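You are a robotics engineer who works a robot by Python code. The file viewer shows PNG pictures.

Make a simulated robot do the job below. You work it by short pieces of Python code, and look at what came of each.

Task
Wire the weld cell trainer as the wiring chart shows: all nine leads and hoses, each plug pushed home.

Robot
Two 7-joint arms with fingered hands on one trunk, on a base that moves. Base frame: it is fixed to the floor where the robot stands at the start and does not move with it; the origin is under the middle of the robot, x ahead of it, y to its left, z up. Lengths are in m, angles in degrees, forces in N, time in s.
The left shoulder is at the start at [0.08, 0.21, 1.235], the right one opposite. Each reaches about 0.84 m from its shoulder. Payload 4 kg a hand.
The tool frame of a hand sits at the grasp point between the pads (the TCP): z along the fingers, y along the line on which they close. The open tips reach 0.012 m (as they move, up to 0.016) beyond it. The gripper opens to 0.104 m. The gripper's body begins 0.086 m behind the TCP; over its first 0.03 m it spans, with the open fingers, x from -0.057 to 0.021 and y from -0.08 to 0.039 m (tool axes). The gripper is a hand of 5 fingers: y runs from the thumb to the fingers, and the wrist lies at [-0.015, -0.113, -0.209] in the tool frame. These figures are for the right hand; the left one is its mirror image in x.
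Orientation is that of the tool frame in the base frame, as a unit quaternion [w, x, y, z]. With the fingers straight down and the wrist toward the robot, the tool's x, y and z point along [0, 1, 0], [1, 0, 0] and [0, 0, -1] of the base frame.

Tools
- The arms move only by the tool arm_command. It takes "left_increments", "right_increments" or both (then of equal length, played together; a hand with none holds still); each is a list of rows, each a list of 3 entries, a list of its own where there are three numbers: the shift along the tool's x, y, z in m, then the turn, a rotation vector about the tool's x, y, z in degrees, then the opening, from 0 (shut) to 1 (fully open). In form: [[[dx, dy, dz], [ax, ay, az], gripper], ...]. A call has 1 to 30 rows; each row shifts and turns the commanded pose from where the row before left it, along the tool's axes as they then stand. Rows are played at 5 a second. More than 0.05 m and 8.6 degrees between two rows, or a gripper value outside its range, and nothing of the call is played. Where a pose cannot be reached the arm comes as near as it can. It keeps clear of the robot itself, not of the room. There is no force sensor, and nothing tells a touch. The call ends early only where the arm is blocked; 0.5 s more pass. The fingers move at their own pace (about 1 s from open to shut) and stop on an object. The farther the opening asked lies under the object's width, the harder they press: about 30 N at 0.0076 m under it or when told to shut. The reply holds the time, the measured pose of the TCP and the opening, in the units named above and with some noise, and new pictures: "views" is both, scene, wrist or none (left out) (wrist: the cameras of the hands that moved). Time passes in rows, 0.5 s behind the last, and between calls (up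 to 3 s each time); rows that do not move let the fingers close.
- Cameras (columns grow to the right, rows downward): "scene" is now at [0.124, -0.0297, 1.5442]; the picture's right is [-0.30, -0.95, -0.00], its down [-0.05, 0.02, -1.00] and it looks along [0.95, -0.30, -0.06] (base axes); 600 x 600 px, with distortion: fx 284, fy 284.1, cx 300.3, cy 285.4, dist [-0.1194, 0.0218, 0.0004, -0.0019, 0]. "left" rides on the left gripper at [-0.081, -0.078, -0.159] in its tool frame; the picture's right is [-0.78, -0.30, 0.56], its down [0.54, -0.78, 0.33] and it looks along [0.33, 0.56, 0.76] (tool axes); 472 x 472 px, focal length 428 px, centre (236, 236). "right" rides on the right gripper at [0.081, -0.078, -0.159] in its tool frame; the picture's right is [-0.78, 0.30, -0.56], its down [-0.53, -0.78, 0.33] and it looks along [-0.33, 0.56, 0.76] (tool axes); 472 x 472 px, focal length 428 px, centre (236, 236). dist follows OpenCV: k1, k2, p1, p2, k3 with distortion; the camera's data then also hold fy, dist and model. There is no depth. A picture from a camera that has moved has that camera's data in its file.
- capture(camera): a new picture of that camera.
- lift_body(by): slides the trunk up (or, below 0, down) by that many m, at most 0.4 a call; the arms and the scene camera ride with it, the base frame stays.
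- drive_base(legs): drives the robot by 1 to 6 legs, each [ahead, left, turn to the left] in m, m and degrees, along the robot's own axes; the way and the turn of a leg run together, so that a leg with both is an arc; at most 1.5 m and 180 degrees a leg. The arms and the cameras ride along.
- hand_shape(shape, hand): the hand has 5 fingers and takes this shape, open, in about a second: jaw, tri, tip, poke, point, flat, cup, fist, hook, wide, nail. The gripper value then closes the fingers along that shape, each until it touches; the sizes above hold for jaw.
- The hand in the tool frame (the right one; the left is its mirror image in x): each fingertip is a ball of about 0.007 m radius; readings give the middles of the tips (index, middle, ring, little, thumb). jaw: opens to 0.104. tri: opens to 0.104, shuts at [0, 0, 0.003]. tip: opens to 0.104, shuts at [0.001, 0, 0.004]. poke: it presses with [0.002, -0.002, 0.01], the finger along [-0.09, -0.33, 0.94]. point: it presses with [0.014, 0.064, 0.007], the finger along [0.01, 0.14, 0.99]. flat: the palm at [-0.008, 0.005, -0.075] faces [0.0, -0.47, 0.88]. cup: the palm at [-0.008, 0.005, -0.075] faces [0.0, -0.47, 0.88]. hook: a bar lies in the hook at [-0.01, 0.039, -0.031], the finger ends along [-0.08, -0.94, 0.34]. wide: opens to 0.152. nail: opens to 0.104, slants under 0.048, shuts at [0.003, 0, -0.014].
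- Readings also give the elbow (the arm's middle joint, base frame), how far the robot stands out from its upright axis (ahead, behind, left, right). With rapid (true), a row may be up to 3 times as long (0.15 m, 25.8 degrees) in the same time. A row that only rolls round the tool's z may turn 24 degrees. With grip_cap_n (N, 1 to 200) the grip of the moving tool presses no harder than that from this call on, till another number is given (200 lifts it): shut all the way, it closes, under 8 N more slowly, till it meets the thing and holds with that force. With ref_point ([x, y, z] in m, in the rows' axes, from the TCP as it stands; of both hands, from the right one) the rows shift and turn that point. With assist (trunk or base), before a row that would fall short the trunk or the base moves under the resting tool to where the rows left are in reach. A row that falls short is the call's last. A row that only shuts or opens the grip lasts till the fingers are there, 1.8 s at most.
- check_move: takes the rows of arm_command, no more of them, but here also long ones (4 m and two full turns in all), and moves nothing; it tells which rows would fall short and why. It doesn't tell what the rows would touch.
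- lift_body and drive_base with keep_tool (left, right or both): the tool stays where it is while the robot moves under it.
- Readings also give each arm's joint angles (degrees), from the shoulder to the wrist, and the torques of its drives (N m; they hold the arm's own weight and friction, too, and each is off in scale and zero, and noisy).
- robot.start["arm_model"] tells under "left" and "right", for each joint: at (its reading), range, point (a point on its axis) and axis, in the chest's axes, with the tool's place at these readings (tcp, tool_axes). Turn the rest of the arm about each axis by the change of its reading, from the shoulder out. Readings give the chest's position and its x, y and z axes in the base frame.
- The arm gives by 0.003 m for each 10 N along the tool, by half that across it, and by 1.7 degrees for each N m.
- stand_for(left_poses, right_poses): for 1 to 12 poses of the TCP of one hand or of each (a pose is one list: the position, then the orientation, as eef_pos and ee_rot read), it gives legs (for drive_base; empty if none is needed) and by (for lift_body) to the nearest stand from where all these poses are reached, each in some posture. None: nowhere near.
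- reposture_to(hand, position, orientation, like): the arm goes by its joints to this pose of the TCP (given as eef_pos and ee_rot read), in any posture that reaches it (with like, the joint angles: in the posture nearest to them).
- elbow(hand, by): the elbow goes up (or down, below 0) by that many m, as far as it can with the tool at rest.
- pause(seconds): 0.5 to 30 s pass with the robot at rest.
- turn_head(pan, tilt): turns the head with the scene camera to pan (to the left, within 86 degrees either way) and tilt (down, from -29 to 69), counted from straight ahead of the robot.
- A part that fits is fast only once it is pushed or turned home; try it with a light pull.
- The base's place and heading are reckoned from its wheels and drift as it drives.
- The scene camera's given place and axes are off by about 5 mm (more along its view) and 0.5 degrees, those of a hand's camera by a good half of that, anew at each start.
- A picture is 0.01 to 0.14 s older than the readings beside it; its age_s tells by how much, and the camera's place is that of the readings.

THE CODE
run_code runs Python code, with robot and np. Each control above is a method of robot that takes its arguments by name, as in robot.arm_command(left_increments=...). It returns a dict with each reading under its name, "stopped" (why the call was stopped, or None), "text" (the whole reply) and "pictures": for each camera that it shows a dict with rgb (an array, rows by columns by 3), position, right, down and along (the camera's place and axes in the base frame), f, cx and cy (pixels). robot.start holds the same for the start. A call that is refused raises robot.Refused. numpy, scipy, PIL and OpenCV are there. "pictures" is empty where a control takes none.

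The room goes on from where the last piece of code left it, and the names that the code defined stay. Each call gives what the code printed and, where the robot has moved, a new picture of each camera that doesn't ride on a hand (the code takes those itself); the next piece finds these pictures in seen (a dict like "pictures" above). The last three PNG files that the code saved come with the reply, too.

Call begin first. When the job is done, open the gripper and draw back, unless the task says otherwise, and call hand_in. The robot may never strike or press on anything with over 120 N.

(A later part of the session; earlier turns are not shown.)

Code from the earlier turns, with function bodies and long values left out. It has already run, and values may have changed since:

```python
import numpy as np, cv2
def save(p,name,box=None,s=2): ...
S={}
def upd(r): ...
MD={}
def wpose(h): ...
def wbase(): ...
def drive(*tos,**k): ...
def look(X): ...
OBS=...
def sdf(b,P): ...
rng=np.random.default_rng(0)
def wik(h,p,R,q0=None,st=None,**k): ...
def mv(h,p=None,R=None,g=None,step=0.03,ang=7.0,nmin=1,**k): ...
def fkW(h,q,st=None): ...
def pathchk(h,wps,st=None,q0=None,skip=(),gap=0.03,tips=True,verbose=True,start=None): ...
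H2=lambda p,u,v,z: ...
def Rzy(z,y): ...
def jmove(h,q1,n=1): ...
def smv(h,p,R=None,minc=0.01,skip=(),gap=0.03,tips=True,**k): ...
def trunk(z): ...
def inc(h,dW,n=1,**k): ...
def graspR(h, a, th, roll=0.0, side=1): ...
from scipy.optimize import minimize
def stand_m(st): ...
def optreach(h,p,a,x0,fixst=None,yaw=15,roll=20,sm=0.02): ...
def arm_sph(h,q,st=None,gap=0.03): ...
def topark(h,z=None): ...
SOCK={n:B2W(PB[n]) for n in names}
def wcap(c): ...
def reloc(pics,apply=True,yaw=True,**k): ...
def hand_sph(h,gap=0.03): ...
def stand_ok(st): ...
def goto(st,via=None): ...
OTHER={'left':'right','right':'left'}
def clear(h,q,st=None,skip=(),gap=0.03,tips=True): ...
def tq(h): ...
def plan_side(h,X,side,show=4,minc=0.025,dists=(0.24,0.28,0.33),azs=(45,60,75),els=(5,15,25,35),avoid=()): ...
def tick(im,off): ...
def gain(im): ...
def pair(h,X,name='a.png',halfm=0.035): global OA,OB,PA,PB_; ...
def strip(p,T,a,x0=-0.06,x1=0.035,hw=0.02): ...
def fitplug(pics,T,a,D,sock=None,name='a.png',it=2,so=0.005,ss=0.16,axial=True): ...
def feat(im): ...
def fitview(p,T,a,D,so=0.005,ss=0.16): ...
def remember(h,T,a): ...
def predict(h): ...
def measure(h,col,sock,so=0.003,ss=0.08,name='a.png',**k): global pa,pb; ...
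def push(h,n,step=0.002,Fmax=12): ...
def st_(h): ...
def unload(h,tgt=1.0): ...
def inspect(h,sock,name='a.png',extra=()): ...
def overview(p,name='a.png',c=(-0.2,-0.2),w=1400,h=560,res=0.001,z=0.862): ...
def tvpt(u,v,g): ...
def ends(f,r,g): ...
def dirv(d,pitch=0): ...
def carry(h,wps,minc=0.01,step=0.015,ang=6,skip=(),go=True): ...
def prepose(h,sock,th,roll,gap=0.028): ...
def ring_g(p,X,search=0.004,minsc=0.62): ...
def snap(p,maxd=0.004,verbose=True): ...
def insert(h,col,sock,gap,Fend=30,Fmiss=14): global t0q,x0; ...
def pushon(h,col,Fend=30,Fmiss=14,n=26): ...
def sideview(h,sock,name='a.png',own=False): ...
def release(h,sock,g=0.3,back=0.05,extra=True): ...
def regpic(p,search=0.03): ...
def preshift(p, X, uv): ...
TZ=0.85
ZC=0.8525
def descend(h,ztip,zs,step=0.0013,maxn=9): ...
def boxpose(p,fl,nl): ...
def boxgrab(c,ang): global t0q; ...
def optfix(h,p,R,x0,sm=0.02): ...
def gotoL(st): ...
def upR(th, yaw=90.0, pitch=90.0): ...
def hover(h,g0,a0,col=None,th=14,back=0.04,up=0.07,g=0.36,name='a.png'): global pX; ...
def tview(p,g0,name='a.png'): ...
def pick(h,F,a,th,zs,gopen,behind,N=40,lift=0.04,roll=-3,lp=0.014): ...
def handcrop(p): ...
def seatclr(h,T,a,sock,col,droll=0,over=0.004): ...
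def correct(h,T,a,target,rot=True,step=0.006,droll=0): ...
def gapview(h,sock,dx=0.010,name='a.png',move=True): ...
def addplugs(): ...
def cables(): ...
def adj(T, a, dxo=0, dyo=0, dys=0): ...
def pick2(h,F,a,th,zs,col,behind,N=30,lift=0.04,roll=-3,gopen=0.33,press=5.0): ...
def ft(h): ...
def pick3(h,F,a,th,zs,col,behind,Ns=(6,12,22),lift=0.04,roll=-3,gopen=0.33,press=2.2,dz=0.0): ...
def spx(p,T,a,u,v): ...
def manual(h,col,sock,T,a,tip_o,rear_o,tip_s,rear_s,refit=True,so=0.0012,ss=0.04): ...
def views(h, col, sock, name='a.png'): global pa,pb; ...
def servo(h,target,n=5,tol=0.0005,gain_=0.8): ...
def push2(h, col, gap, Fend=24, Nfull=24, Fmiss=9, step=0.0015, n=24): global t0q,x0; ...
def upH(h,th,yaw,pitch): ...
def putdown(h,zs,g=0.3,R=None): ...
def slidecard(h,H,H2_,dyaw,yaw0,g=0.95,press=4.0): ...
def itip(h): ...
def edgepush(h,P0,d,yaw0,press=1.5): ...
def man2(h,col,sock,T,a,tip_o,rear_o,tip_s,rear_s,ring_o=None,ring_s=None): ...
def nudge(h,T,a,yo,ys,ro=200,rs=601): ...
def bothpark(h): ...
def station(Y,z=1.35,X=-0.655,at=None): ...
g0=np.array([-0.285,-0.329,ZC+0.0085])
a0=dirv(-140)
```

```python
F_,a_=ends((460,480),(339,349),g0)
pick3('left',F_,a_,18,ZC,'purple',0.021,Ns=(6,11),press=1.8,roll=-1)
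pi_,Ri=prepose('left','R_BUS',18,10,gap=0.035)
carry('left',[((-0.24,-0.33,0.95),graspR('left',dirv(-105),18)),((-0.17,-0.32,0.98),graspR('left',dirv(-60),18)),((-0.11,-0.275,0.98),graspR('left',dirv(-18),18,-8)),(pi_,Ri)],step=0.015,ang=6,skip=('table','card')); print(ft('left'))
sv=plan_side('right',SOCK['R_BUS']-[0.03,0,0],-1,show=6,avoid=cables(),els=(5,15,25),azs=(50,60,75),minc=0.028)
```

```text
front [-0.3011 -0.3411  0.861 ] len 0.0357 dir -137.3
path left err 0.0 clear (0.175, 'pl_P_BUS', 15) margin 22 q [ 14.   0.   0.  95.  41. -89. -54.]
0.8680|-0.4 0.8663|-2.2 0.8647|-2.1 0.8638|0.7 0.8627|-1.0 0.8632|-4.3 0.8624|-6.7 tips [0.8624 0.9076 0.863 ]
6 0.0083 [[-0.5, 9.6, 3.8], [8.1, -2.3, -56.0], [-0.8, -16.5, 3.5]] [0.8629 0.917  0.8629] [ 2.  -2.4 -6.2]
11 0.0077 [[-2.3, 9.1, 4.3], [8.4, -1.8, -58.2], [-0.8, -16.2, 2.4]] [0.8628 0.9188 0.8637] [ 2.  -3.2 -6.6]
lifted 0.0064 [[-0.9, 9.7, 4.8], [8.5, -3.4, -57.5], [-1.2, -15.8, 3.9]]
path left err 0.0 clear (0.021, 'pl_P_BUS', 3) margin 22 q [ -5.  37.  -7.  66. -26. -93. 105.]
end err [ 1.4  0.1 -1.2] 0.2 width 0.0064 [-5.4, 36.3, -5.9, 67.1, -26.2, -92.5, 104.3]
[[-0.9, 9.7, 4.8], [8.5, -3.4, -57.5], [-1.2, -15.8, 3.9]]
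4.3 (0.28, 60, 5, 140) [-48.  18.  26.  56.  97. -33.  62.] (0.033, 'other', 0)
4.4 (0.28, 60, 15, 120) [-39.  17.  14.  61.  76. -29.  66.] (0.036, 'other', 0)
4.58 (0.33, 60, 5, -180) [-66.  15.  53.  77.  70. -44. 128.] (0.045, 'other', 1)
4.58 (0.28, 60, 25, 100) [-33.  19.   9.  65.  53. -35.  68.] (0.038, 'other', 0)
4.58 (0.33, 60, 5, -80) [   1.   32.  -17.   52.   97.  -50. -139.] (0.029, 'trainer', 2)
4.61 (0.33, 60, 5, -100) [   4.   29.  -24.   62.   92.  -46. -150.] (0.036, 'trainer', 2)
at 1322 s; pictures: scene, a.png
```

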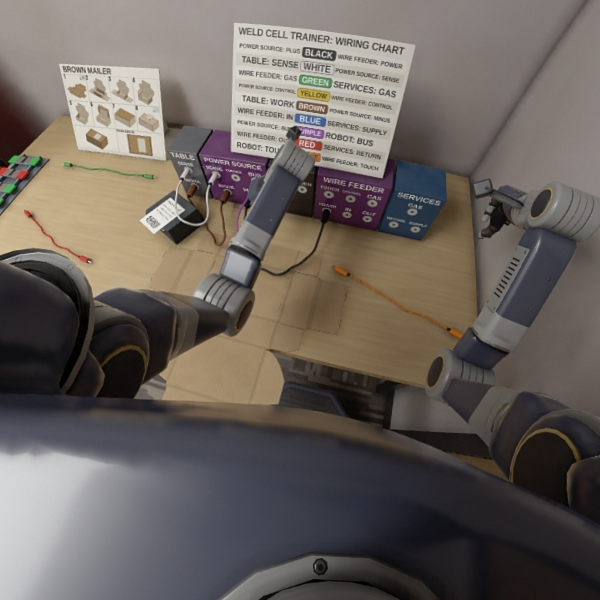

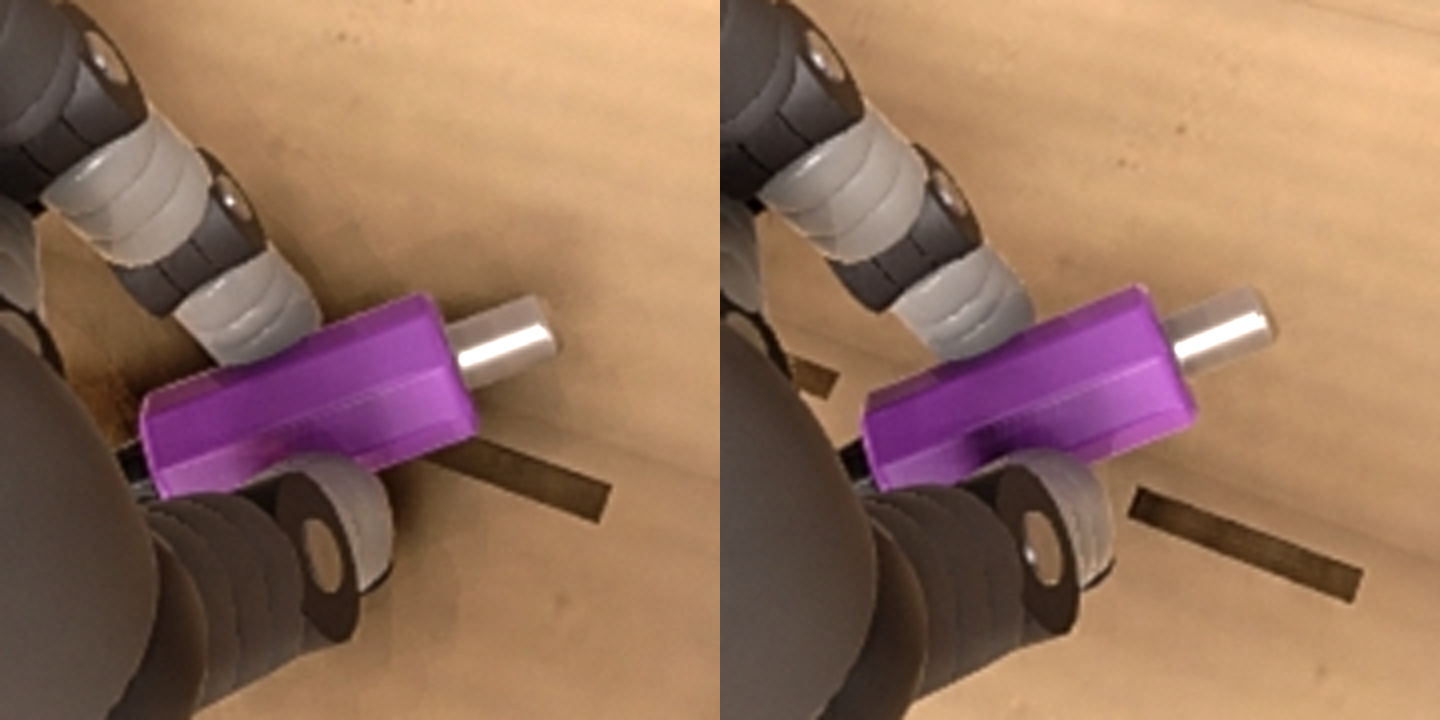

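```python
mv('right',sv[0][4],sv[0][5],g=0.3)
T,a=views('left','purple','R_BUS')
```

```text
snap left ['P_CTRL', 'R_BUS'] 2 [ 1.9 -0.5 -0.2] [-0.02  0.01 -0.05] res px 0.09
snap right ['R_BUS', 'R_TOUCH'] 0 [ 1.  -0.8 -1. ] [ 0.02 -0.02  0.01] res px 0.05
pred tip-socket [-34.5   1.3  -1.6]
at 1328 s; pictures: scene, a.png
```

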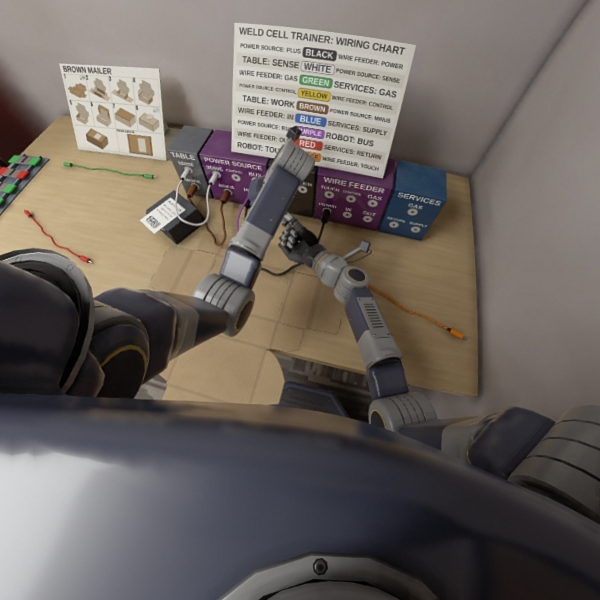

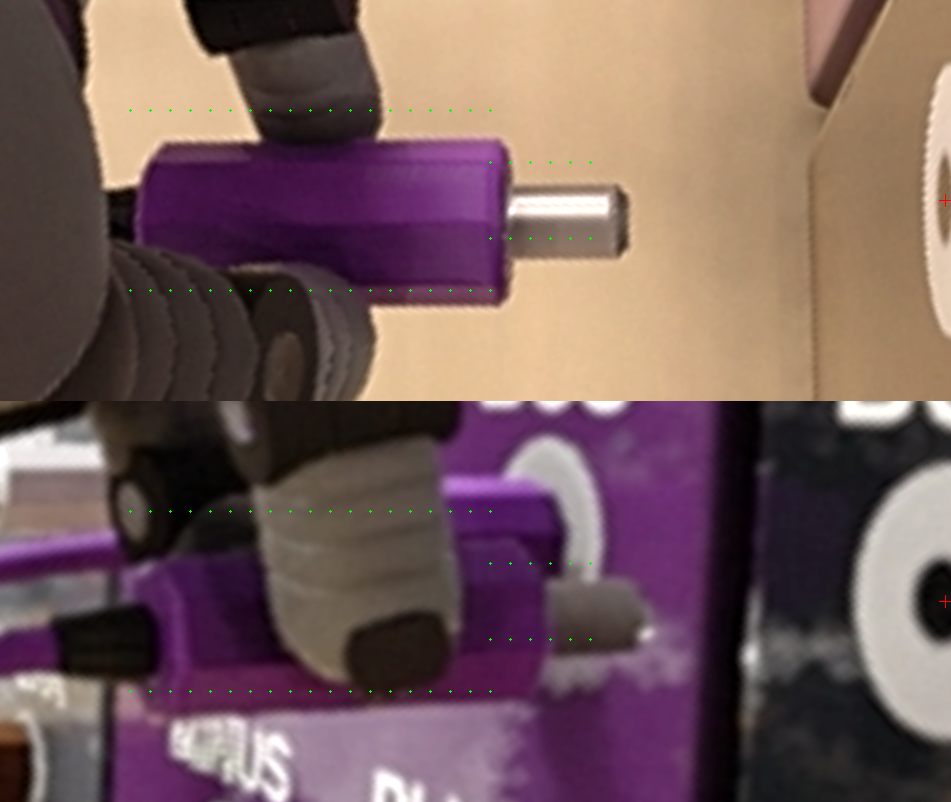

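```python
T,a=man2('left','purple','R_BUS',T,a,(624,221),(155,226),(628,615),(155,636))
correct('left',T,a,SOCK['R_BUS']-[0.022,0,0],step=0.006)
T,a=views('left','purple','R_BUS')
```

```text
len 0.0473 res px 0.6 0.0 tip-socket [-32.4  -1.8  -1.3] yaw,pitch [0.3 2.5]
snap left NONE
snap right ['R_BUS', 'R_TOUCH'] 0 [ 1.2 -0.9 -1.1] [ 0.02 -0.02  0.01] res px 0.05
pred tip-socket [-22.1  -1.1  -1.4]
at 1329 s; pictures: scene, a.png
```

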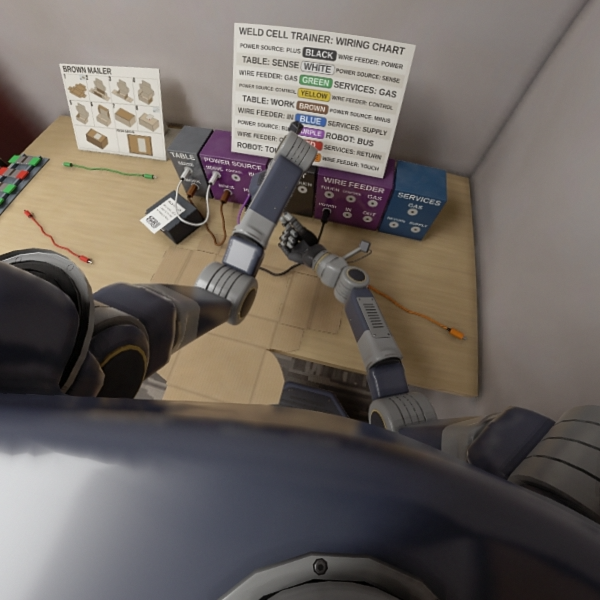

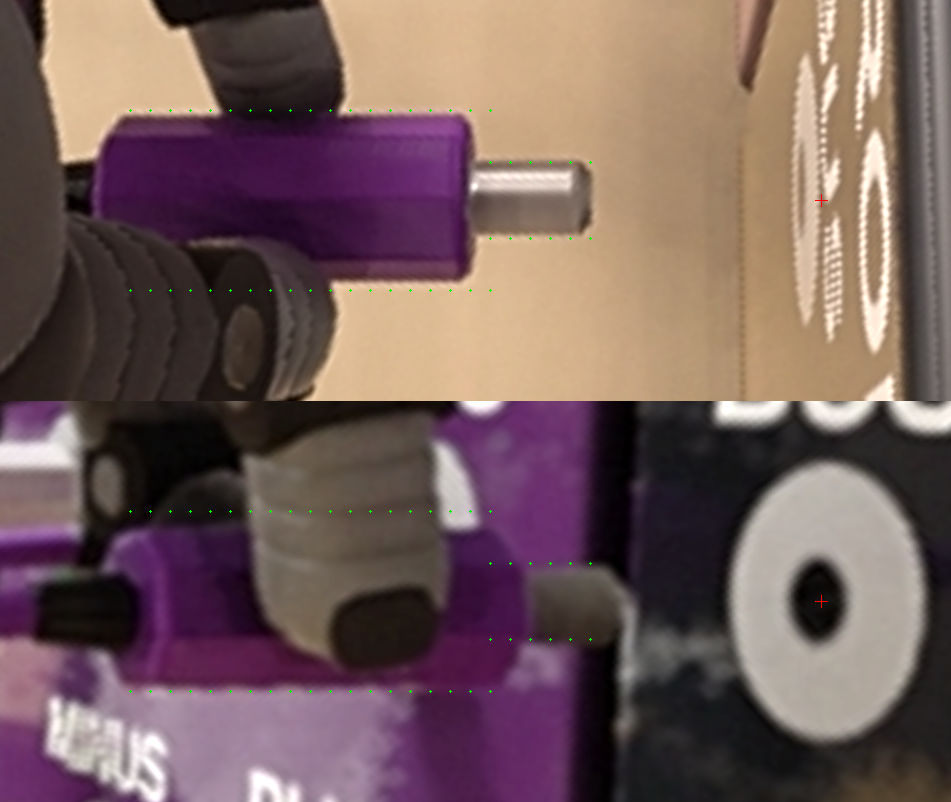

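```python
nudge('left',T,a,197,605,ro=190)
ok=push2('left','purple',0.0218,Nfull=32,Fend=23); sideview('left','R_BUS')
```

```text
off [ 0.   -0.65 -0.34]
-2:-1.9|1,0,-0  0:-0.3|1,0,-1  2:1.5|2,-0,-0  3:1.6|3,0,-0  5:3.1|5,-0,-0  6:4.8|6,-0,-1  GRIP  8:5.0|5,-0,-0  9:5.6|8,-0,-1  10:6.0|9,-0,-2  12:7.8|10,-0,-2  13:9.7|14,-1,-3  15:10.1|16,-1,-3  16:12.9|11,-0,-2  18:13.6|15,1,-3  20:13.6|18,0,-4  21:13.8|22,2,-4  23:13.9|24,1,-5
[[-1.6, 9.6, 3.5], [7.4, -2.2, -58.7], [0.5, -14.8, 2.9]]
at 1340 s; pictures: scene, a.png
```

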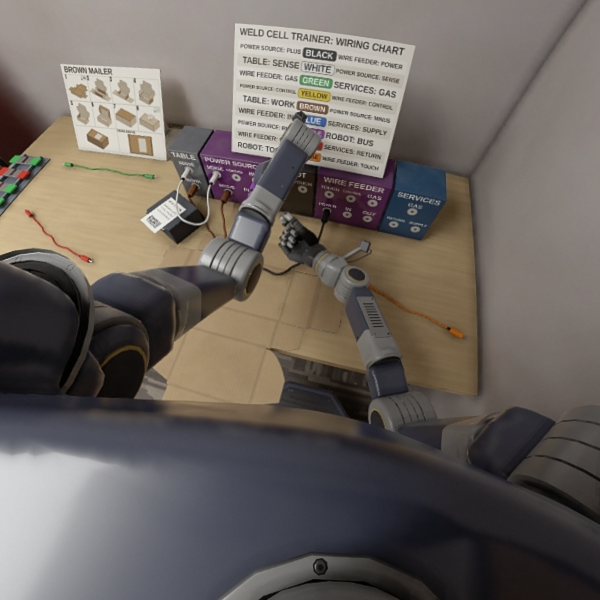

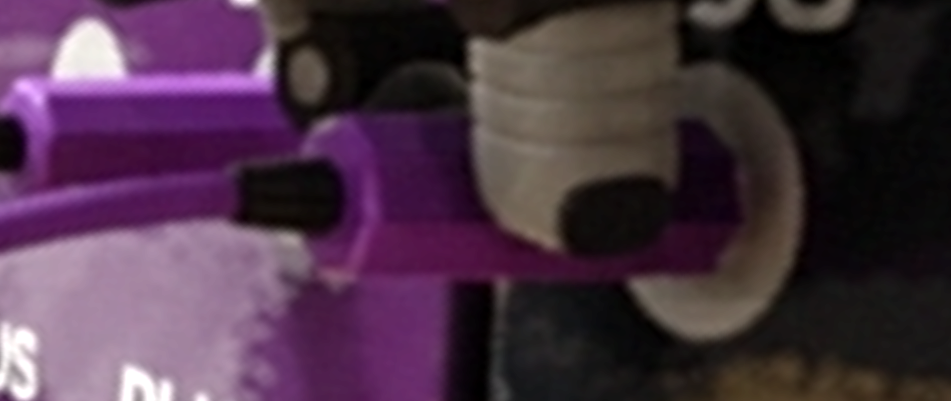

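```python
release('left','R_BUS',g=0.28,back=0.022); addplugs()
```

```text
d [13.5 -1.  -0.7] F [17.3  0.9 -1.4] plug dir [ 0.3 -0.7] thumb [-0.0001, -0.0136, 0.0028]
  d [12.9 -0.3 -0.5] F [ 9.1  1.1 -1.2] plug dir [ 0.3 -0.3] thumb [-0.0013, -0.0137, 0.0029]
  d [12.3 -1.1 -1.4] F [ 5.   0.9 -0.4] plug dir [ 0.3 -0.2] thumb [-0.0023, -0.0135, 0.003]
  d [11.8 -1.1 -1.4] F [-0.4  1.4  1.7] plug dir [ 0.2 -0.1] thumb [-0.0023, -0.0135, 0.003]
snap left NONE
snap right ['R_TOUCH'] 0 [ 0.7 -0.5 -1.3] [0.03 0.   0.01] res px 0.03
at 1346 s; pictures: scene, a.png
```

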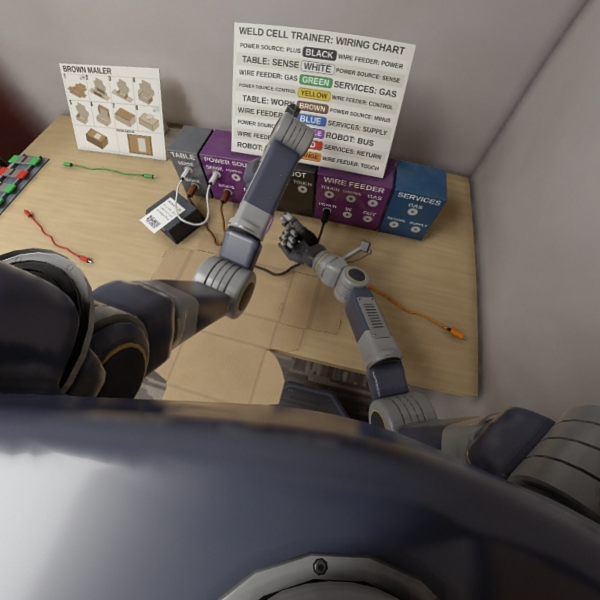

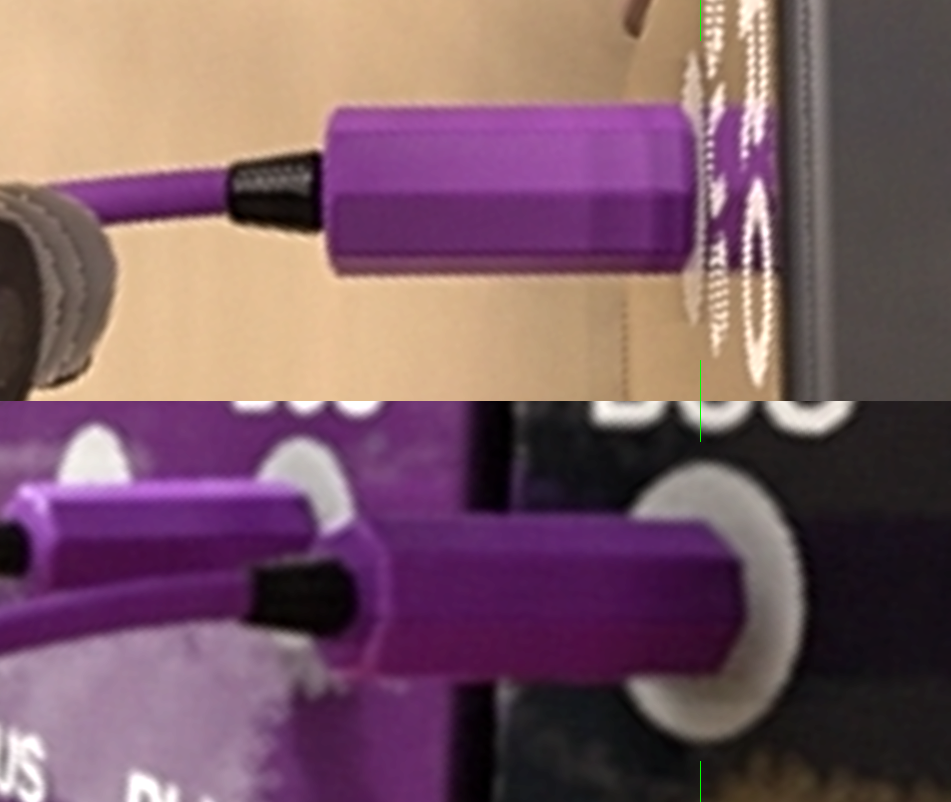

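```python
bothpark('left')
import time; t=time.time()
xy0=np.r_[np.array([51,58,-38,15,42,-34,-41])/57.3,-0.436,0.361,20/57.3,1.328,0.0]
for nm,pp in (('yellow',(0.30,-0.065,0.862)),('blue',(0.196,-0.041,0.862))):
    for yaw,roll in ((10,8),(25,8),(35,8),(25,15)):
        best=None
        for k in range(4):
            x0_=xy0+np.r_[rng.normal(size=7)*0.25*(k>0),0,0,0,0,0]
            ok_,c,q,st,R=optreach('right',pp,[0,1,0],x0_,yaw=yaw,roll=roll)
            if ok_ and (best is None or c>best[0]): best=(c,q,st,R)
        if best: print(nm,yaw,roll,round(best[0],3),best[1].round(0),best[2].round(3),'y',best[3][:,1].round(2),'z',best[3][:,2].round(2),clear('right',best[1],best[2],skip=('table',)))
        else: print(nm,yaw,roll,None)
print(time.time()-t)
```

```text
path right err 0.0001 clear (0.071, 'rwall', 12) margin 11 q [  8.  30.   3. 105.  -1. -92.  -1.]
path left err 0.0 clear (0.083, 'pl_R_BUS', 0) margin 6 q [ 22.  31. -15. 105.   5. -92.   6.]
mv err left [-0.002  0.003 -0.002] 0.3
left [10.5, 29.8, -0.5, 105.7, 0.3, -92.4, 0.0] [-0.1141 -0.1883  1.108 ]
yellow 10 8 0.016 [  38.   81. -131.   32.  114.  -22.   -6.] [-0.405  0.37   2.951  1.254] y [1.   0.01 0.03] z [ 0.03 -0.18 -0.98] (0.016, 'trainer', 25)
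yellow 25 8 0.017 [  29.   78. -139.   27.  123.  -19.  -32.] [-0.4    0.371  0.     1.278] y [ 0.94  0.34 -0.09] z [ 0.08 -0.44 -0.89] (0.017, 'trainer', 24)
yellow 35 8 0.02 [  78.   89. -134.   40.  117.  -27.   32.] [-0.459  0.352 33.255  1.212] y [ 0.82 -0.57 -0.04] z [ 0.07  0.17 -0.98] (0.02, 'trainer', 24)
yellow 25 15 0.018 [  39.   91. -139.   41.  126.  -22.  -31.] [-0.406  0.369  3.402  1.204] y [ 0.94  0.35 -0.07] z [ 0.08 -0.4  -0.91] (0.018, 'trainer', 24)
blue 10 8 -0.013 [ 63.  70. -41.  15. -10. -38. -16.] [-0.504  0.617 24.097  1.15 ] y [ 0.97 -0.17 -0.14] z [-0.22 -0.81 -0.55] (-0.013, 'trainer', 20)
blue 25 8 0.0 [ -4.  63.  80.  55. -80. -48. -16.] [-0.444  0.365 11.778  1.239] y [ 0.9  -0.42 -0.14] z [-0.3  -0.34 -0.89] (0.0, 'trainer', 20)
blue 35 8 0.034 [ 58.  66. -58.  23. -15. -73.  26.] [-0.517  0.455 31.772  1.155] y [ 0.82 -0.57  0.03] z [-0.47 -0.69 -0.55] (0.034, 'trainer', 5)
blue 25 15 0.033 [ 59.  56.  43.  16. -97. -46.   5.] [-0.473  0.459 41.03   1.296] y [ 0.87 -0.42 -0.26] z [-0.49 -0.67 -0.55] (0.033, 'trainer', 2)
71.19753813743591
at 1358 s; pictures: scene
```

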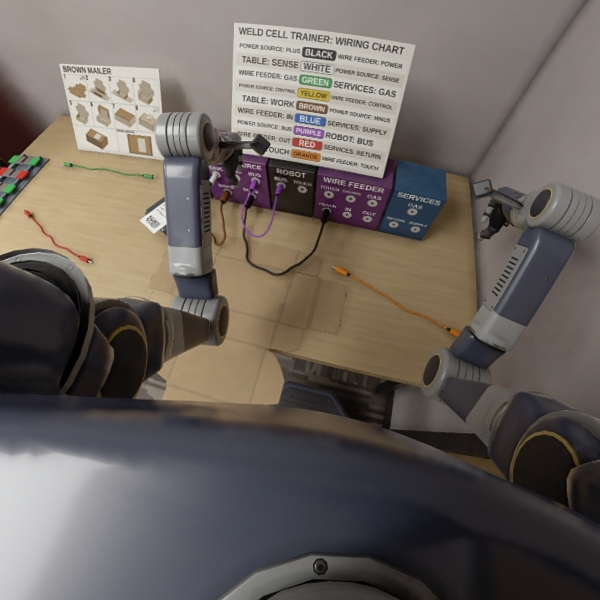

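```python
def allclear2(h,q,st):
    P,r=arm_sph(h,q,st,0.028); keep=np.ones(len(P),bool); keep[[1,4]]=False; P=P.copy(); 
    o=np.min([(sdf(b,P)-r) for k,b in OBS.items() if k not in('table','rwall','card','screen')],0)
    t=(P[:,2]-r-TZ); t[[0,1,2]]=1; t[[3,4,5]]+=0.006
    return o[keep],t[keep]-0.008
def opt2(h,p,a,x0,yaw=15,roll=8,sm=0.02,fixst=None):
    p=np.array(p); a=np.array(a,float)
    def un(x): return x[:7]*57.3,(np.array([x[7],x[8],x[9]*57.3,x[10]]) if fixst is None else np.array(fixst,float))
    def eq(x):
        q,st=un(x); pp,R=fkW(h,q,st); return (pp+R[:,2]*0.0035-p)*10
    def ineq(x):
        q,st=un(x); R=fkW(h,q,st)[1]; c,t=allclear2(h,q,st); sy,sr=np.sin(np.radians(yaw)),np.sin(np.radians(roll))
        return np.r_[(c-x[11])*10,t*10,sy-R[:,1]@a,sy+R[:,1]@a,sr-R[2,1],sr+R[2,1],-R[2,2]-0.5,(stand_m(st)-sm)*10 if fixst is None else []]
    m=MD[h]['rng']; bd=[((lo+6)/57.3,(hi-6)/57.3) for lo,hi in m]; bd[3]=(18/57.3,2.4); bd+=[(-0.8,-0.3),(0.2,0.7),(-1.6,1.6),(1.12,1.46),(-0.1,0.045)]
    r=minimize(lambda x:-x[11]*10,x0,bounds=bd,constraints=[dict(type='eq',fun=eq),dict(type='ineq',fun=ineq)],method='SLSQP',options=dict(maxiter=70))
    q,st=un(r.x); ok=np.abs(eq(r.x)).max()<0.01 and ineq(r.x).min()>-0.01
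    return ok,r.x[11],q,st,fkW(h,q,st)[1]
t=time.time(); pp=np.array([0.196,-0.041,0.858]); out=[]
for h,st in (('right',[-0.46,0.38,25,1.2]),('left',[-0.49,0.36,-50,1.2])):
    for sy in (1,-1):
        for lean in (20,45):
            R=Rzy([0,-np.sin(np.radians(lean)),-np.cos(np.radians(lean))],[sy,0,0])
            for k in range(2):
                q0=np.array([40,60,0,30,0,-50,0.])+rng.normal(size=7)*[20,15,70,5,80,40,80]; q,e=wik(h,pp,R,q0,st,it=60)
                ok_,c,q,s_,R_=opt2(h,pp,[0,1,0],np.r_[q/57.3,st[0],st[1],st[2]/57.3,st[3],0],yaw=15)
                if ok_: out.append((c,h,q,s_,R_)); print(h,round(c,3),q.round(0),s_.round(3),'y',R_[:,1].round(2),'z',R_[:,2].round(2),clear(h,q,s_,skip=('table',)))
print(time.time()-t)
```

```text
right -0.013 [ 84.  72. -78.  42.  41. -58.   6.] [-0.524  0.433 34.961  1.19 ] y [ 0.96 -0.26 -0.14] z [-0.23 -0.38 -0.9 ] (-0.013, 'trainer', 20)
right -0.01 [ 20.  55.  63.  61. -53. -53. -40.] [-0.466  0.404 26.046  1.218] y [ 0.96 -0.26 -0.14] z [-0.25 -0.45 -0.86] (-0.01, 'trainer', 20)
right -0.006 [ 20.  51.  57.  68. -65. -40. -44.] [-0.444  0.498 24.657  1.12 ] y [ 0.97 -0.26 -0.03] z [-0.24 -0.81 -0.54] (-0.006, 'trainer', 20)
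right -0.005 [ 82.  47. -65.  50. -14. -57.  12.] [-0.456  0.469 31.028  1.269] y [ 0.96 -0.26 -0.11] z [-0.27 -0.74 -0.62] (-0.005, 'trainer', 20)
right 0.009 [  48.   86. -137.   18.   97. -107. -166.] [-0.456  0.354 31.51   1.12 ] y [-0.99  0.   -0.11] z [ 0.08 -0.69 -0.72] (0.009, 'trainer', 6)
right 0.009 [  48.   86. -137.   18.   97. -107. -166.] [-0.456  0.354 31.51   1.12 ] y [-0.99  0.   -0.11] z [ 0.08 -0.69 -0.72] (0.009, 'trainer', 6)
right 0.01 [  38.   76.   54.   18.  -95. -107.  166.] [-0.461  0.352 33.829  1.12 ] y [-1.   -0.05 -0.07] z [ 0.08 -0.58 -0.81] (0.009, 'trainer', 6)
right 0.01 [  38.   76.   54.   18.  -95. -107.  166.] [-0.461  0.352 33.829  1.12 ] y [-1.   -0.05 -0.07] z [ 0.08 -0.58 -0.81] (0.009, 'trainer', 6)
left -0.01 [ 17.  63. -15.  28.  18. -56.  30.] [ -0.529   0.313 -48.453   1.197] y [ 0.96 -0.26 -0.14] z [-0.22 -0.31 -0.92] (-0.01, 'trainer', 20)
left -0.01 [ 16.  61. -11.  29.  15. -55.  30.] [ -0.521   0.319 -49.067   1.211] y [ 0.96 -0.26 -0.14] z [-0.22 -0.31 -0.92] (-0.01, 'trainer', 20)
left -0.006 [ 32.  66. -71.  45.  66. -36.  56.] [ -0.482   0.358 -45.752   1.152] y [ 0.96 -0.26 -0.11] z [-0.26 -0.64 -0.72] (-0.006, 'trainer', 21)
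left -0.001 [  53.   73. -141.   36. -148.  -15.  -35.] [ -0.512   0.325 -64.711   1.297] y [ 0.96 -0.26 -0.14] z [-0.28 -0.63 -0.72] (-0.001, 'trainer', 21)
left -0.002 [  55.   70.    1.   18.   57.  -97. -166.] [ -0.521   0.319 -71.513   1.12 ] y [-0.96 -0.26 -0.08] z [ 0.25 -0.75 -0.61] (-0.002, 'trainer', 13)
left -0.002 [  61.   73.  -54.   18.  109.  -89. -166.] [ -0.52    0.319 -71.053   1.12 ] y [-0.96 -0.25 -0.09] z [ 0.25 -0.76 -0.6 ] (-0.002, 'trainer', 13)
14.812395334243774
at 1358 s; pictures: none, as the robot has not moved
```

```python
t=time.time(); out=[]
for h,st in (('right',[-0.47,0.42,28,1.22]),):
    for yw in (30,40):
        for lean in (10,35,50):
            y=dirv(-yw); zz=np.array([0,0,-np.cos(np.radians(lean))])-dirv(90-yw)*np.sin(np.radians(lean)); R=Rzy(zz,y)
            for k in range(2):
                q0=np.array([55,60,-40,30,0,-50,0.])+rng.normal(size=7)*[10,10,30,5,30,20,30]; q,e=wik(h,pp,R,q0,st,it=60)
                ok_,c,q,s_,R_=opt2(h,pp,[0,1,0],np.r_[q/57.3,st[0],st[1],st[2]/57.3,st[3],0],yaw=yw,roll=6)
                if ok_: out.append((c,h,q,s_,R_)); print(yw,round(c,3),q.round(0),s_.round(3),'y',R_[:,1].round(2),'z',R_[:,2].round(2),clear(h,q,s_,skip=('table',)))
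print(time.time()-t)
```

```text
30 -0.001 [ 89.  66. -27.  18.   5. -48.  -8.] [-0.477  0.533 43.298  1.235] y [ 0.86 -0.5  -0.1 ] z [-0.28 -0.29 -0.92] (-0.001, 'trainer', 20)
30 -0.001 [ 94.  77. -66.  18.  43. -52.  -6.] [-0.476  0.559 42.399  1.167] y [ 0.86 -0.5  -0.1 ] z [-0.28 -0.28 -0.92] (-0.001, 'trainer', 20)
30 0.032 [ 81.  54. -73.  21. -11. -63.  38.] [-0.501  0.377 51.712  1.298] y [ 0.87 -0.5  -0.03] z [-0.44 -0.72 -0.54] (0.032, 'trainer', 20)
30 0.032 [ 58.  49. -28.  37. -43. -69.  18.] [-0.487  0.426 33.581  1.222] y [ 0.87 -0.5  -0.03] z [-0.44 -0.72 -0.54] (0.032, 'trainer', 20)
30 0.032 [ 66.  52. -51.  41. -26. -69.  18.] [-0.448  0.5   26.92   1.208] y [ 0.87 -0.5  -0.03] z [-0.44 -0.72 -0.54] (0.032, 'trainer', 20)
30 0.032 [ 39.  41.  10.  47. -67. -63.   7.] [-0.451  0.438 27.578  1.216] y [ 0.87 -0.5  -0.03] z [-0.44 -0.72 -0.54] (0.032, 'trainer', 20)
40 0.006 [ 87.  62. -45.  18.  14. -49.  15.] [-0.477  0.491 42.967  1.287] y [ 0.76 -0.64 -0.1 ] z [-0.29 -0.19 -0.94] (0.006, 'trainer', 25)
40 0.009 [ 75.  55.  47.  19. -71. -40.  13.] [-0.492  0.397 51.87   1.351] y [ 0.76 -0.64 -0.11] z [-0.32 -0.22 -0.92] (0.009, 'trainer', 39)
40 0.038 [ 61.  53. -39.  38. -36. -74.  28.] [-0.453  0.489 28.408  1.187] y [ 0.76 -0.64  0.1 ] z [-0.47 -0.65 -0.59] (0.037, 'trainer', 2)
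40 0.038 [ 64.  56. -41.  35. -33. -71.  27.] [-0.452  0.521 28.571  1.177] y [ 0.76 -0.64  0.1 ] z [-0.47 -0.65 -0.59] (0.037, 'trainer', 2)
40 0.038 [ 60.  60. -57.  32. -20. -75.  33.] [-0.463  0.497 26.028  1.181] y [ 0.76 -0.64  0.1 ] z [-0.47 -0.65 -0.59] (0.037, 'trainer', 2)
40 0.038 [ 59.  59. -55.  32. -22. -75.  33.] [-0.463  0.494 26.094  1.181] y [ 0.76 -0.64  0.1 ] z [-0.47 -0.65 -0.59] (0.037, 'trainer', 2)
8.592989444732666
at 1358 s; pictures: none, as the robot has not moved
```

```python
def skewR(skew,lean,roll=0):
    a=dirv(90-skew); return graspR('right',a,-lean,roll)
def handclr(h,p,R,gap=0.03):
    H=hand_sph(h,gap); P=p+H[:,:3]@R.T; o={k:(sdf(b,P)-H[:,3]) for k,b in OBS.items() if k not in('table',)}
    k=min(o,key=lambda k:o[k].min()); t=(P[:,2]-H[:,3]-TZ)[6:]
    return round(float(o[k].min()),3),k,int(o[k].argmin()),'table',round(float(t.min()),3),int(t.argmin())+6
for skew in (20,25,30,35):
    for lean in (40,45,50,55):
        R=skewR(skew,lean); print(skew,lean,handclr('right',pp-R[:,2]*0.0035,R))
```

```text
20 40 (-0.016, 'trainer', 23, 'table', 0.028, 6)
20 45 (-0.011, 'trainer', 20, 'table', 0.025, 6)
20 50 (-0.006, 'trainer', 20, 'table', 0.021, 6)
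20 55 (0.001, 'trainer', 20, 'table', 0.012, 21)
25 40 (-0.008, 'trainer', 23, 'table', 0.028, 6)
25 45 (0.001, 'trainer', 20, 'table', 0.025, 6)
25 50 (0.007, 'trainer', 20, 'table', 0.021, 6)
25 55 (0.014, 'trainer', 20, 'table', 0.012, 21)
30 40 (0.003, 'trainer', 23, 'table', 0.028, 6)
30 45 (0.013, 'trainer', 20, 'table', 0.025, 6)
30 50 (0.019, 'trainer', 20, 'table', 0.021, 6)
30 55 (0.027, 'trainer', 20, 'table', 0.012, 21)
35 40 (0.015, 'trainer', 23, 'table', 0.028, 6)
35 45 (0.025, 'trainer', 20, 'table', 0.025, 6)
35 50 (0.032, 'trainer', 20, 'table', 0.021, 6)
35 55 (0.036, 'trainer', 2, 'table', 0.012, 21)
at 1358 s; pictures: none, as the robot has not moved
```

```python
RB=skewR(35,48); pB=pp-RB[:,2]*0.0035
QHI=np.array([15,75,0,100,0,-100,0.])
for st in ([-0.46,0.45,28,1.22],[-0.465,0.45,28,1.26],[-0.47,0.42,30,1.26],[-0.47,0.40,35,1.30]):
    print(st,stand_ok(st[:3]),stand_m(np.array(st)).round(3),'left hi',clear('left',QHI,st),'right hi',clear('right',QHI,st),fkW('right',QHI,st)[0].round(2))
    W=[(pB+[-0.02,0.10,0.27],skewR(25,25)),(pB+[0,0.05,0.16],skewR(35,40)),(pB+[0,0.03,0.05],RB),(pB,RB)]
    for n in (1,2,3,4): pathchk('right',W[:n],st=st,q0=QHI,skip=('table',))
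```

```text
[-0.46, 0.45, 28, 1.22] 0.03 [0.119 0.03  0.112 0.153] left hi (0.101, 'screen', 0) right hi (0.13, 'wall', 1) [0.2  0.43 1.33]
path right err 0.0001 clear (0.085, 'trainer', 2) margin 1 q [  46.   63.   -1.   82.  -25. -107.  -17.]
path right err 0.0001 clear (0.031, 'trainer', 2) margin 1 q [ 48.  53.  -8.  66. -38. -90.  -2.]
path right err 0.0001 clear (0.031, 'trainer', 2) margin 1 q [ 49.  46. -12.  54. -45. -77.  10.]
path right err 0.0001 clear (0.022, 'trainer', 32) margin 1 q [ 51.  46. -13.  43. -46. -68.  16.]
[-0.465, 0.45, 28, 1.26] 0.035 [0.124 0.035 0.114 0.155] left hi (0.105, 'screen', 0) right hi (0.135, 'wall', 1) [0.2  0.43 1.37]
path right err 0.0 clear (0.085, 'trainer', 2) margin 3 q [  48.   57.   -4.   83.  -22. -103.  -13.]
path right err 0.0 clear (0.031, 'trainer', 2) margin 3 q [ 49.  50. -11.  63. -37. -86.   3.]
path right err 0.0 clear (0.031, 'trainer', 2) margin 3 q [ 49.  45. -16.  46. -45. -73.  16.]
path right err 0.0001 clear (0.022, 'trainer', 32) margin 3 q [ 51.  48. -16.  33. -47. -64.  24.]
[-0.47, 0.42, 30, 1.26] 0.036 [0.131 0.036 0.087 0.185] left hi (0.135, 'screen', 0) right hi (0.139, 'wall', 1) [0.19 0.42 1.37]
path right err 0.0 clear (0.085, 'trainer', 2) margin 2 q [  47.   57.   -5.   85.  -24. -105.  -11.]
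path right err 0.0 clear (0.031, 'trainer', 2) margin 2 q [ 49.  49. -12.  65. -38. -89.   4.]
path right err 0.0 clear (0.031, 'trainer', 2) margin 2 q [ 49.  44. -16.  49. -45. -76.  17.]
path right err 0.0001 clear (0.02, 'trainer', 32) margin 2 q [ 51.  46. -16.  36. -47. -67.  24.]
[-0.47, 0.4, 35, 1.3] 0.027 [0.136 0.027 0.068 0.204] left hi (0.182, 'screen', 0) right hi (0.142, 'wall', 1) [0.19 0.46 1.41]
path right err 0.0 clear (0.085, 'trainer', 2) margin 1 q [  51.   49.   -2.   89.  -26. -101.  -11.]
path right err 0.0 clear (0.031, 'trainer', 2) margin 1 q [ 52.  43.  -8.  67. -41. -85.   6.]
path right err 0.0 clear (0.031, 'trainer', 2) margin 1 q [ 52.  40. -12.  46. -49. -72.  21.]
path right err 0.0001 clear (0.021, 'trainer', 32) margin 1 q [ 54.  43. -13.  32. -52. -63.  30.]
at 1358 s; pictures: none, as the robot has not moved
```

```python
trunk(1.36); drive([-0.715,-0.457,0],[-0.715,0.47,0])
for h in ('left','right'): jmove(h,QHI,2)
drive([-0.62,0.47,28]); p=look([0,-0.25,0.93]); reloc([p],search=0.03); print(wbase())
drive([-0.47,0.47,28]); p=look([0,-0.25,0.93]); reloc([p]); print(wbase(),stand_ok(wbase()))
```

```text
base [-0.7128  0.463   0.7617]
[ 12.  52.   0. 103.   0. -96.  -0.] [59.4, 81.7, -64.5, 103.4, 42.1, -77.0, 47.8]
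refused it found no way there; nothing moved
[ 11.  52.   2. 103.  -1. -96.  -1.] [59.9, 83.7, -66.2, 103.4, 43.4, -75.8, 49.9]
refused it found no way there; nothing moved
base [-0.6211  0.4672 28.4617]
reloc n 10 d [16.3  1.6 -0. ] yaw 0.99 rms px 2.97
[-0.6225  0.4769 27.4667]
base [-0.4656  0.4714 27.9667]
reloc n 9 d [ 0.5  0.8 -0.1] yaw 0.15 rms px 0.12
[-0.4637  0.4719 27.8151] 0.034
at 1380 s; pictures: scene
```

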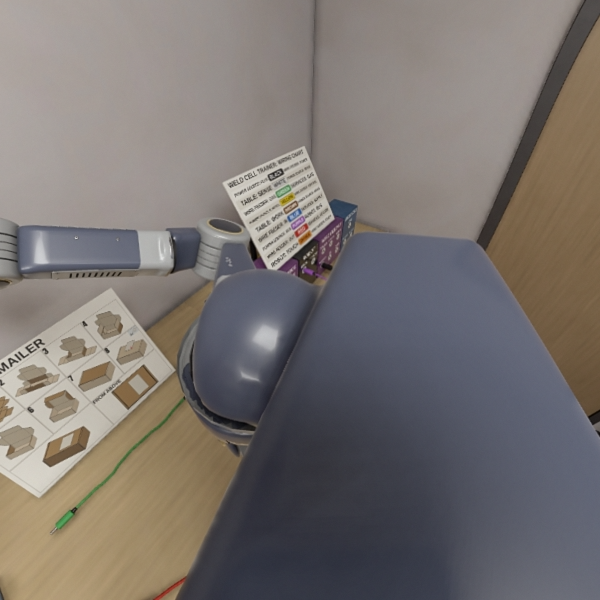

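```python
for h in ('left','right'): print(h,S[h+'_joint angles'],wpose(h)[0],clear(h,S[h+'_joint angles']))
st=np.r_[wbase(),1.26]
for h in ('left','right'): print(h,clear(h,S[h+'_joint angles'],st))
W=[(pB+[-0.02,0.10,0.27],skewR(25,25)),(pB+[0,0.05,0.16],skewR(35,40)),(pB+[0,0.03,0.05],RB),(pB,RB)]
for n in (1,2,3,4): pathchk('right',W[:n],st=st,skip=('table',))
p=look([0.0,0.8,1.0]); save(p,'a.png')
```

```text
left [59.6, 82.5, -64.9, 103.3, 42.7, -76.7, 48.2] [-0.0904  1.0179  1.2906] (0.082, 'screen', 3)
right [59.9, 83.7, -66.2, 103.4, 43.4, -75.7, 49.9] [0.1942 0.4809 1.2896] (0.136, 'wall', 4)
left (0.076, 'screen', 3)
right (0.113, 'sign', 1)
path right err 0.0 clear (0.085, 'trainer', 2) margin 20 q [ 87.  89. -75.  81.  45. -91.  32.]
path right err 0.0 clear (0.031, 'trainer', 2) margin 20 q [ 76.  81. -91.  62.  30. -86.  39.]
path right err 0.0 clear (0.031, 'trainer', 2) margin 20 q [ 69.  70. -99.  44.  22. -76.  44.]
path right err 0.0001 clear (0.013, 'trainer', 31) margin 20 q [  65.   66. -100.   30.   21.  -65.   44.]
at 1383 s; pictures: scene, a.png
```

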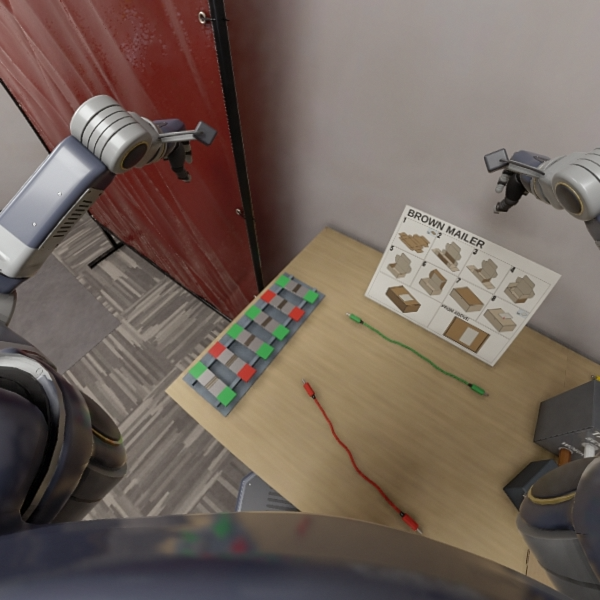

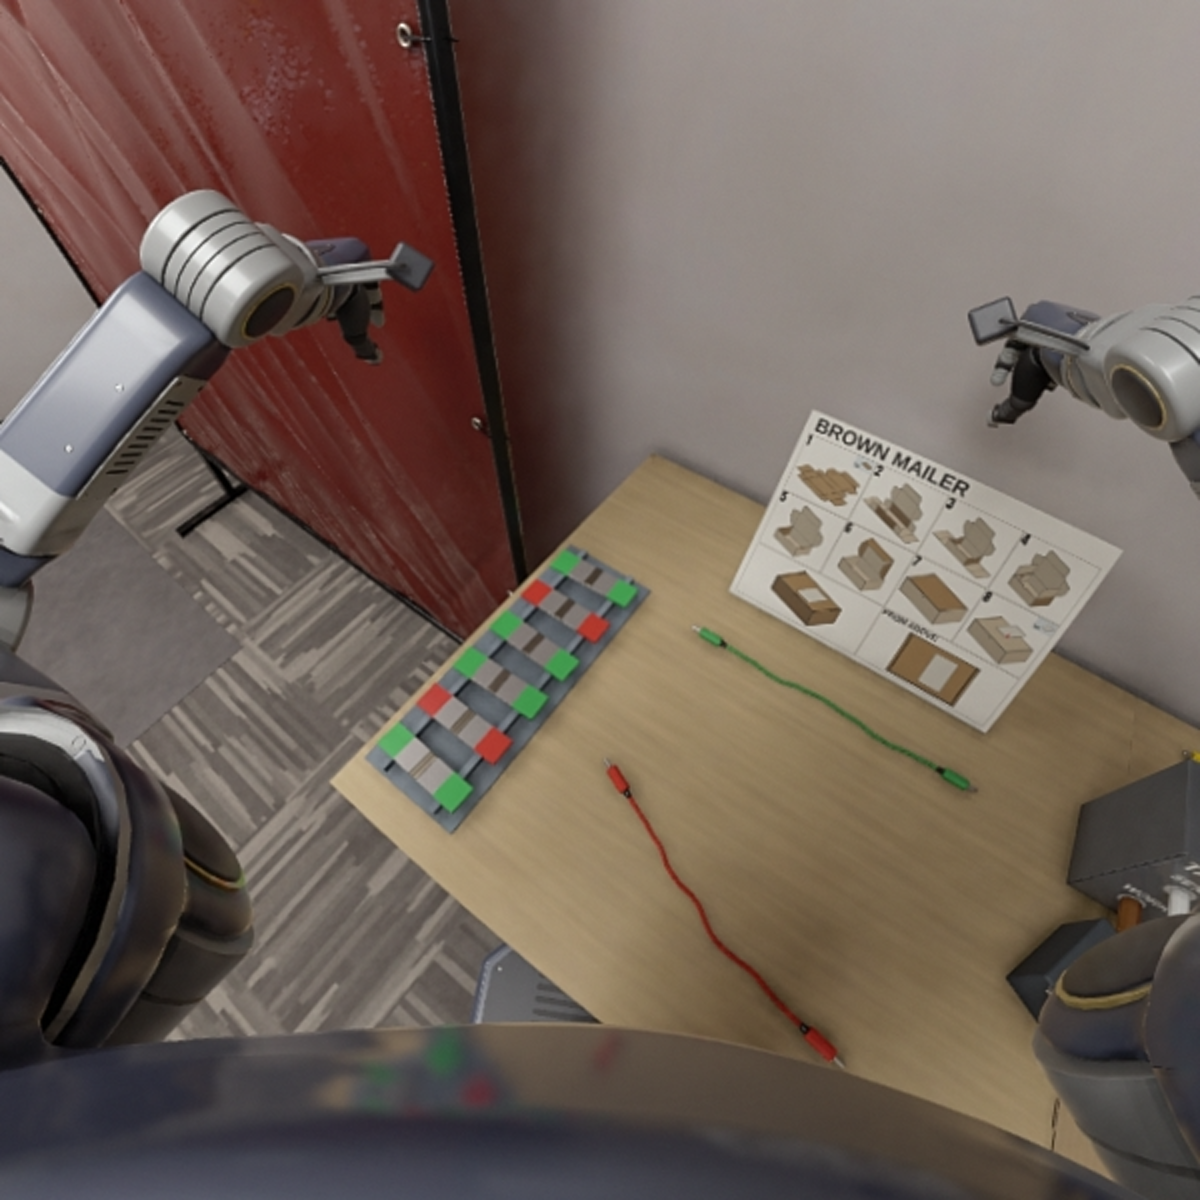

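```python
smv('left',[-0.22,0.90,1.25],minc=0.03)
smv('right',W[0][0]+[0,0,0.03],W[0][1],minc=0.04,g=0.38)
upd(robot.elbow(hand='right',by=-0.17)); print(S['right_joint angles'],clear('right',S['right_joint angles']))
upd(robot.lift_body(by=float(1.26-S['chest position'][2]),keep_tool='right')); print(S['right_joint angles'],clear('right',S['right_joint angles']),clear('left',S['left_joint angles']))
pH1=wcap('right'); save(pH1,'a.png')
```

```text
path left err 0.0002 clear (0.097, 'screen', 3) margin 6 q [ 74.  76. -67. 141.  41. -93.  62.]
path right err 0.0 clear (0.114, 'trainer', 2) margin 19 q [ 88.  82. -81.  81.  39. -85.  35.]
[52.3, 49.4, -6.7, 81.4, -18.7, -93.2, -9.5] (0.114, 'trainer', 2)
[51.7, 63.4, -5.7, 78.4, -18.5, -103.4, -13.7] (0.108, 'trainer', 46) (0.25, 'screen', 3)
at 1393 s; pictures: scene, a.png
```

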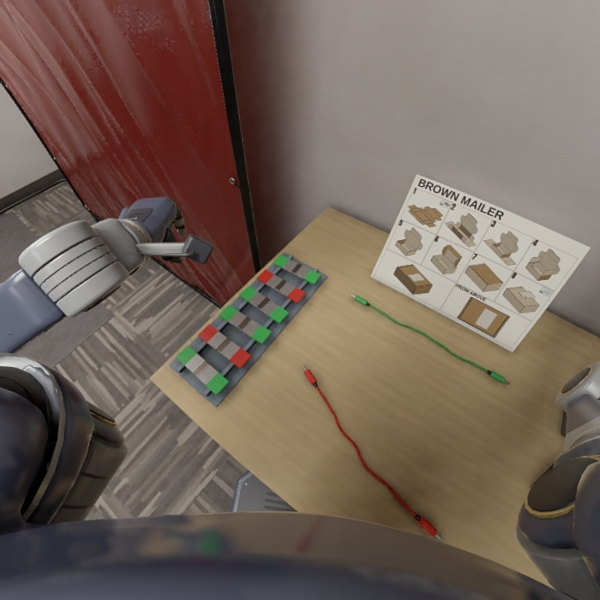

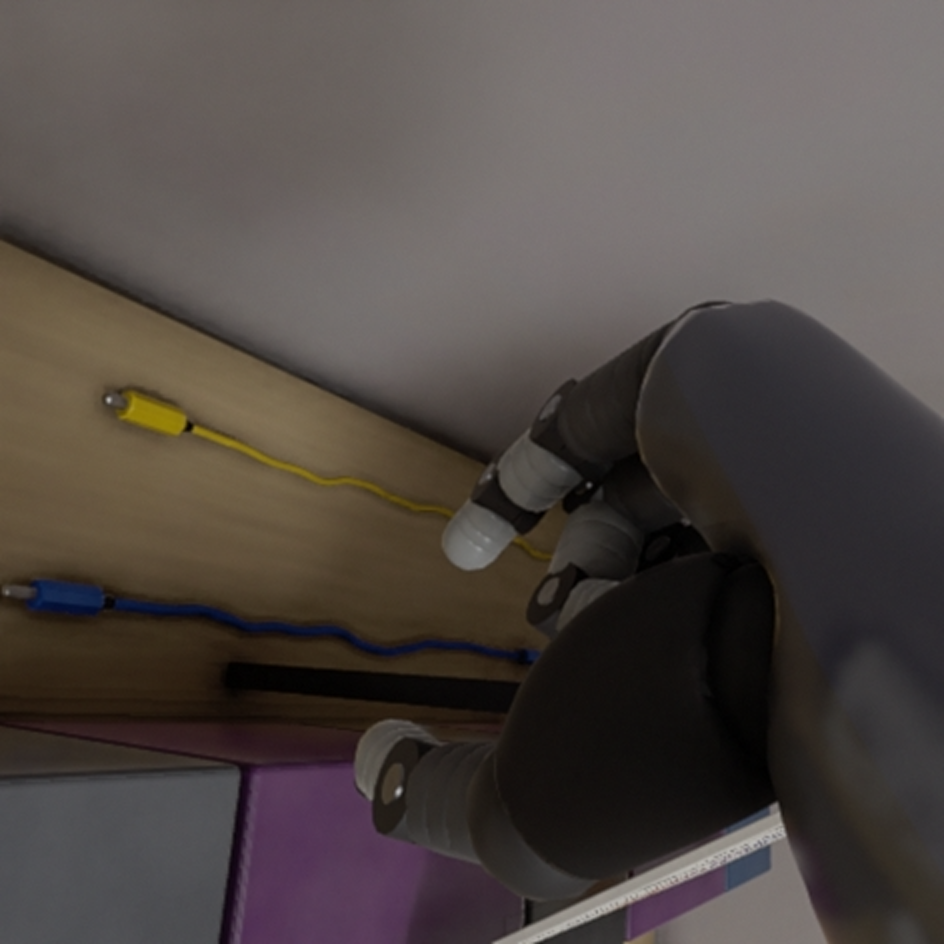

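```python
for nm,uv in (('blue front',(34,595)),('blue rear',(101,600)),('yellow front',(127,407)),('yellow rear',(182,424)),('post foot',(228,675)),('blue far',(530,657))): print(nm,H2(pH1,*uv,0.858 if 'post' not in nm else 0.85))
print('back top edge',H2(pH1,10,779,1.038),H2(pH1,240,765,1.038),'back bottom',H2(pH1,10,713,0.85),H2(pH1,400,724,0.85),'wall',H2(pH1,10,243,0.85),H2(pH1,450,450,0.85))
smv('right',W[1][0]+[0.005,0,0.0],W[1][1],minc=0.02,step=0.015)
pH2=wcap('right'); save(pH2,'a.png'); print(S['right_joint angles'],clear('right',S['right_joint angles']))
```

```text
blue front [ 0.1949 -0.0216  0.858 ]
blue rear [ 0.1967 -0.0579  0.858 ]
yellow front [ 0.3017 -0.0535  0.858 ]
yellow rear [ 0.3028 -0.0902  0.858 ]
post foot [ 0.1626 -0.157   0.85  ]
blue far [ 0.1965 -0.5168  0.858 ]
back top edge [0.1348 0.078  1.038 ] [ 0.1355 -0.0015  1.038 ] back bottom [ 0.1386 -0.0255  0.85  ] [ 0.1339 -0.3333  0.85  ] wall [0.3659 0.0207 0.85  ] [ 0.3634 -0.3707  0.85  ]
path right err 0.0 clear (0.037, 'trainer', 2) margin 14 q [ 52.  53. -14.  57. -34. -83.   4.]
[51.5, 53.3, -13.1, 58.0, -34.3, -83.2, 3.8] (0.037, 'trainer', 5)
at 1395 s; pictures: scene, a.png
```

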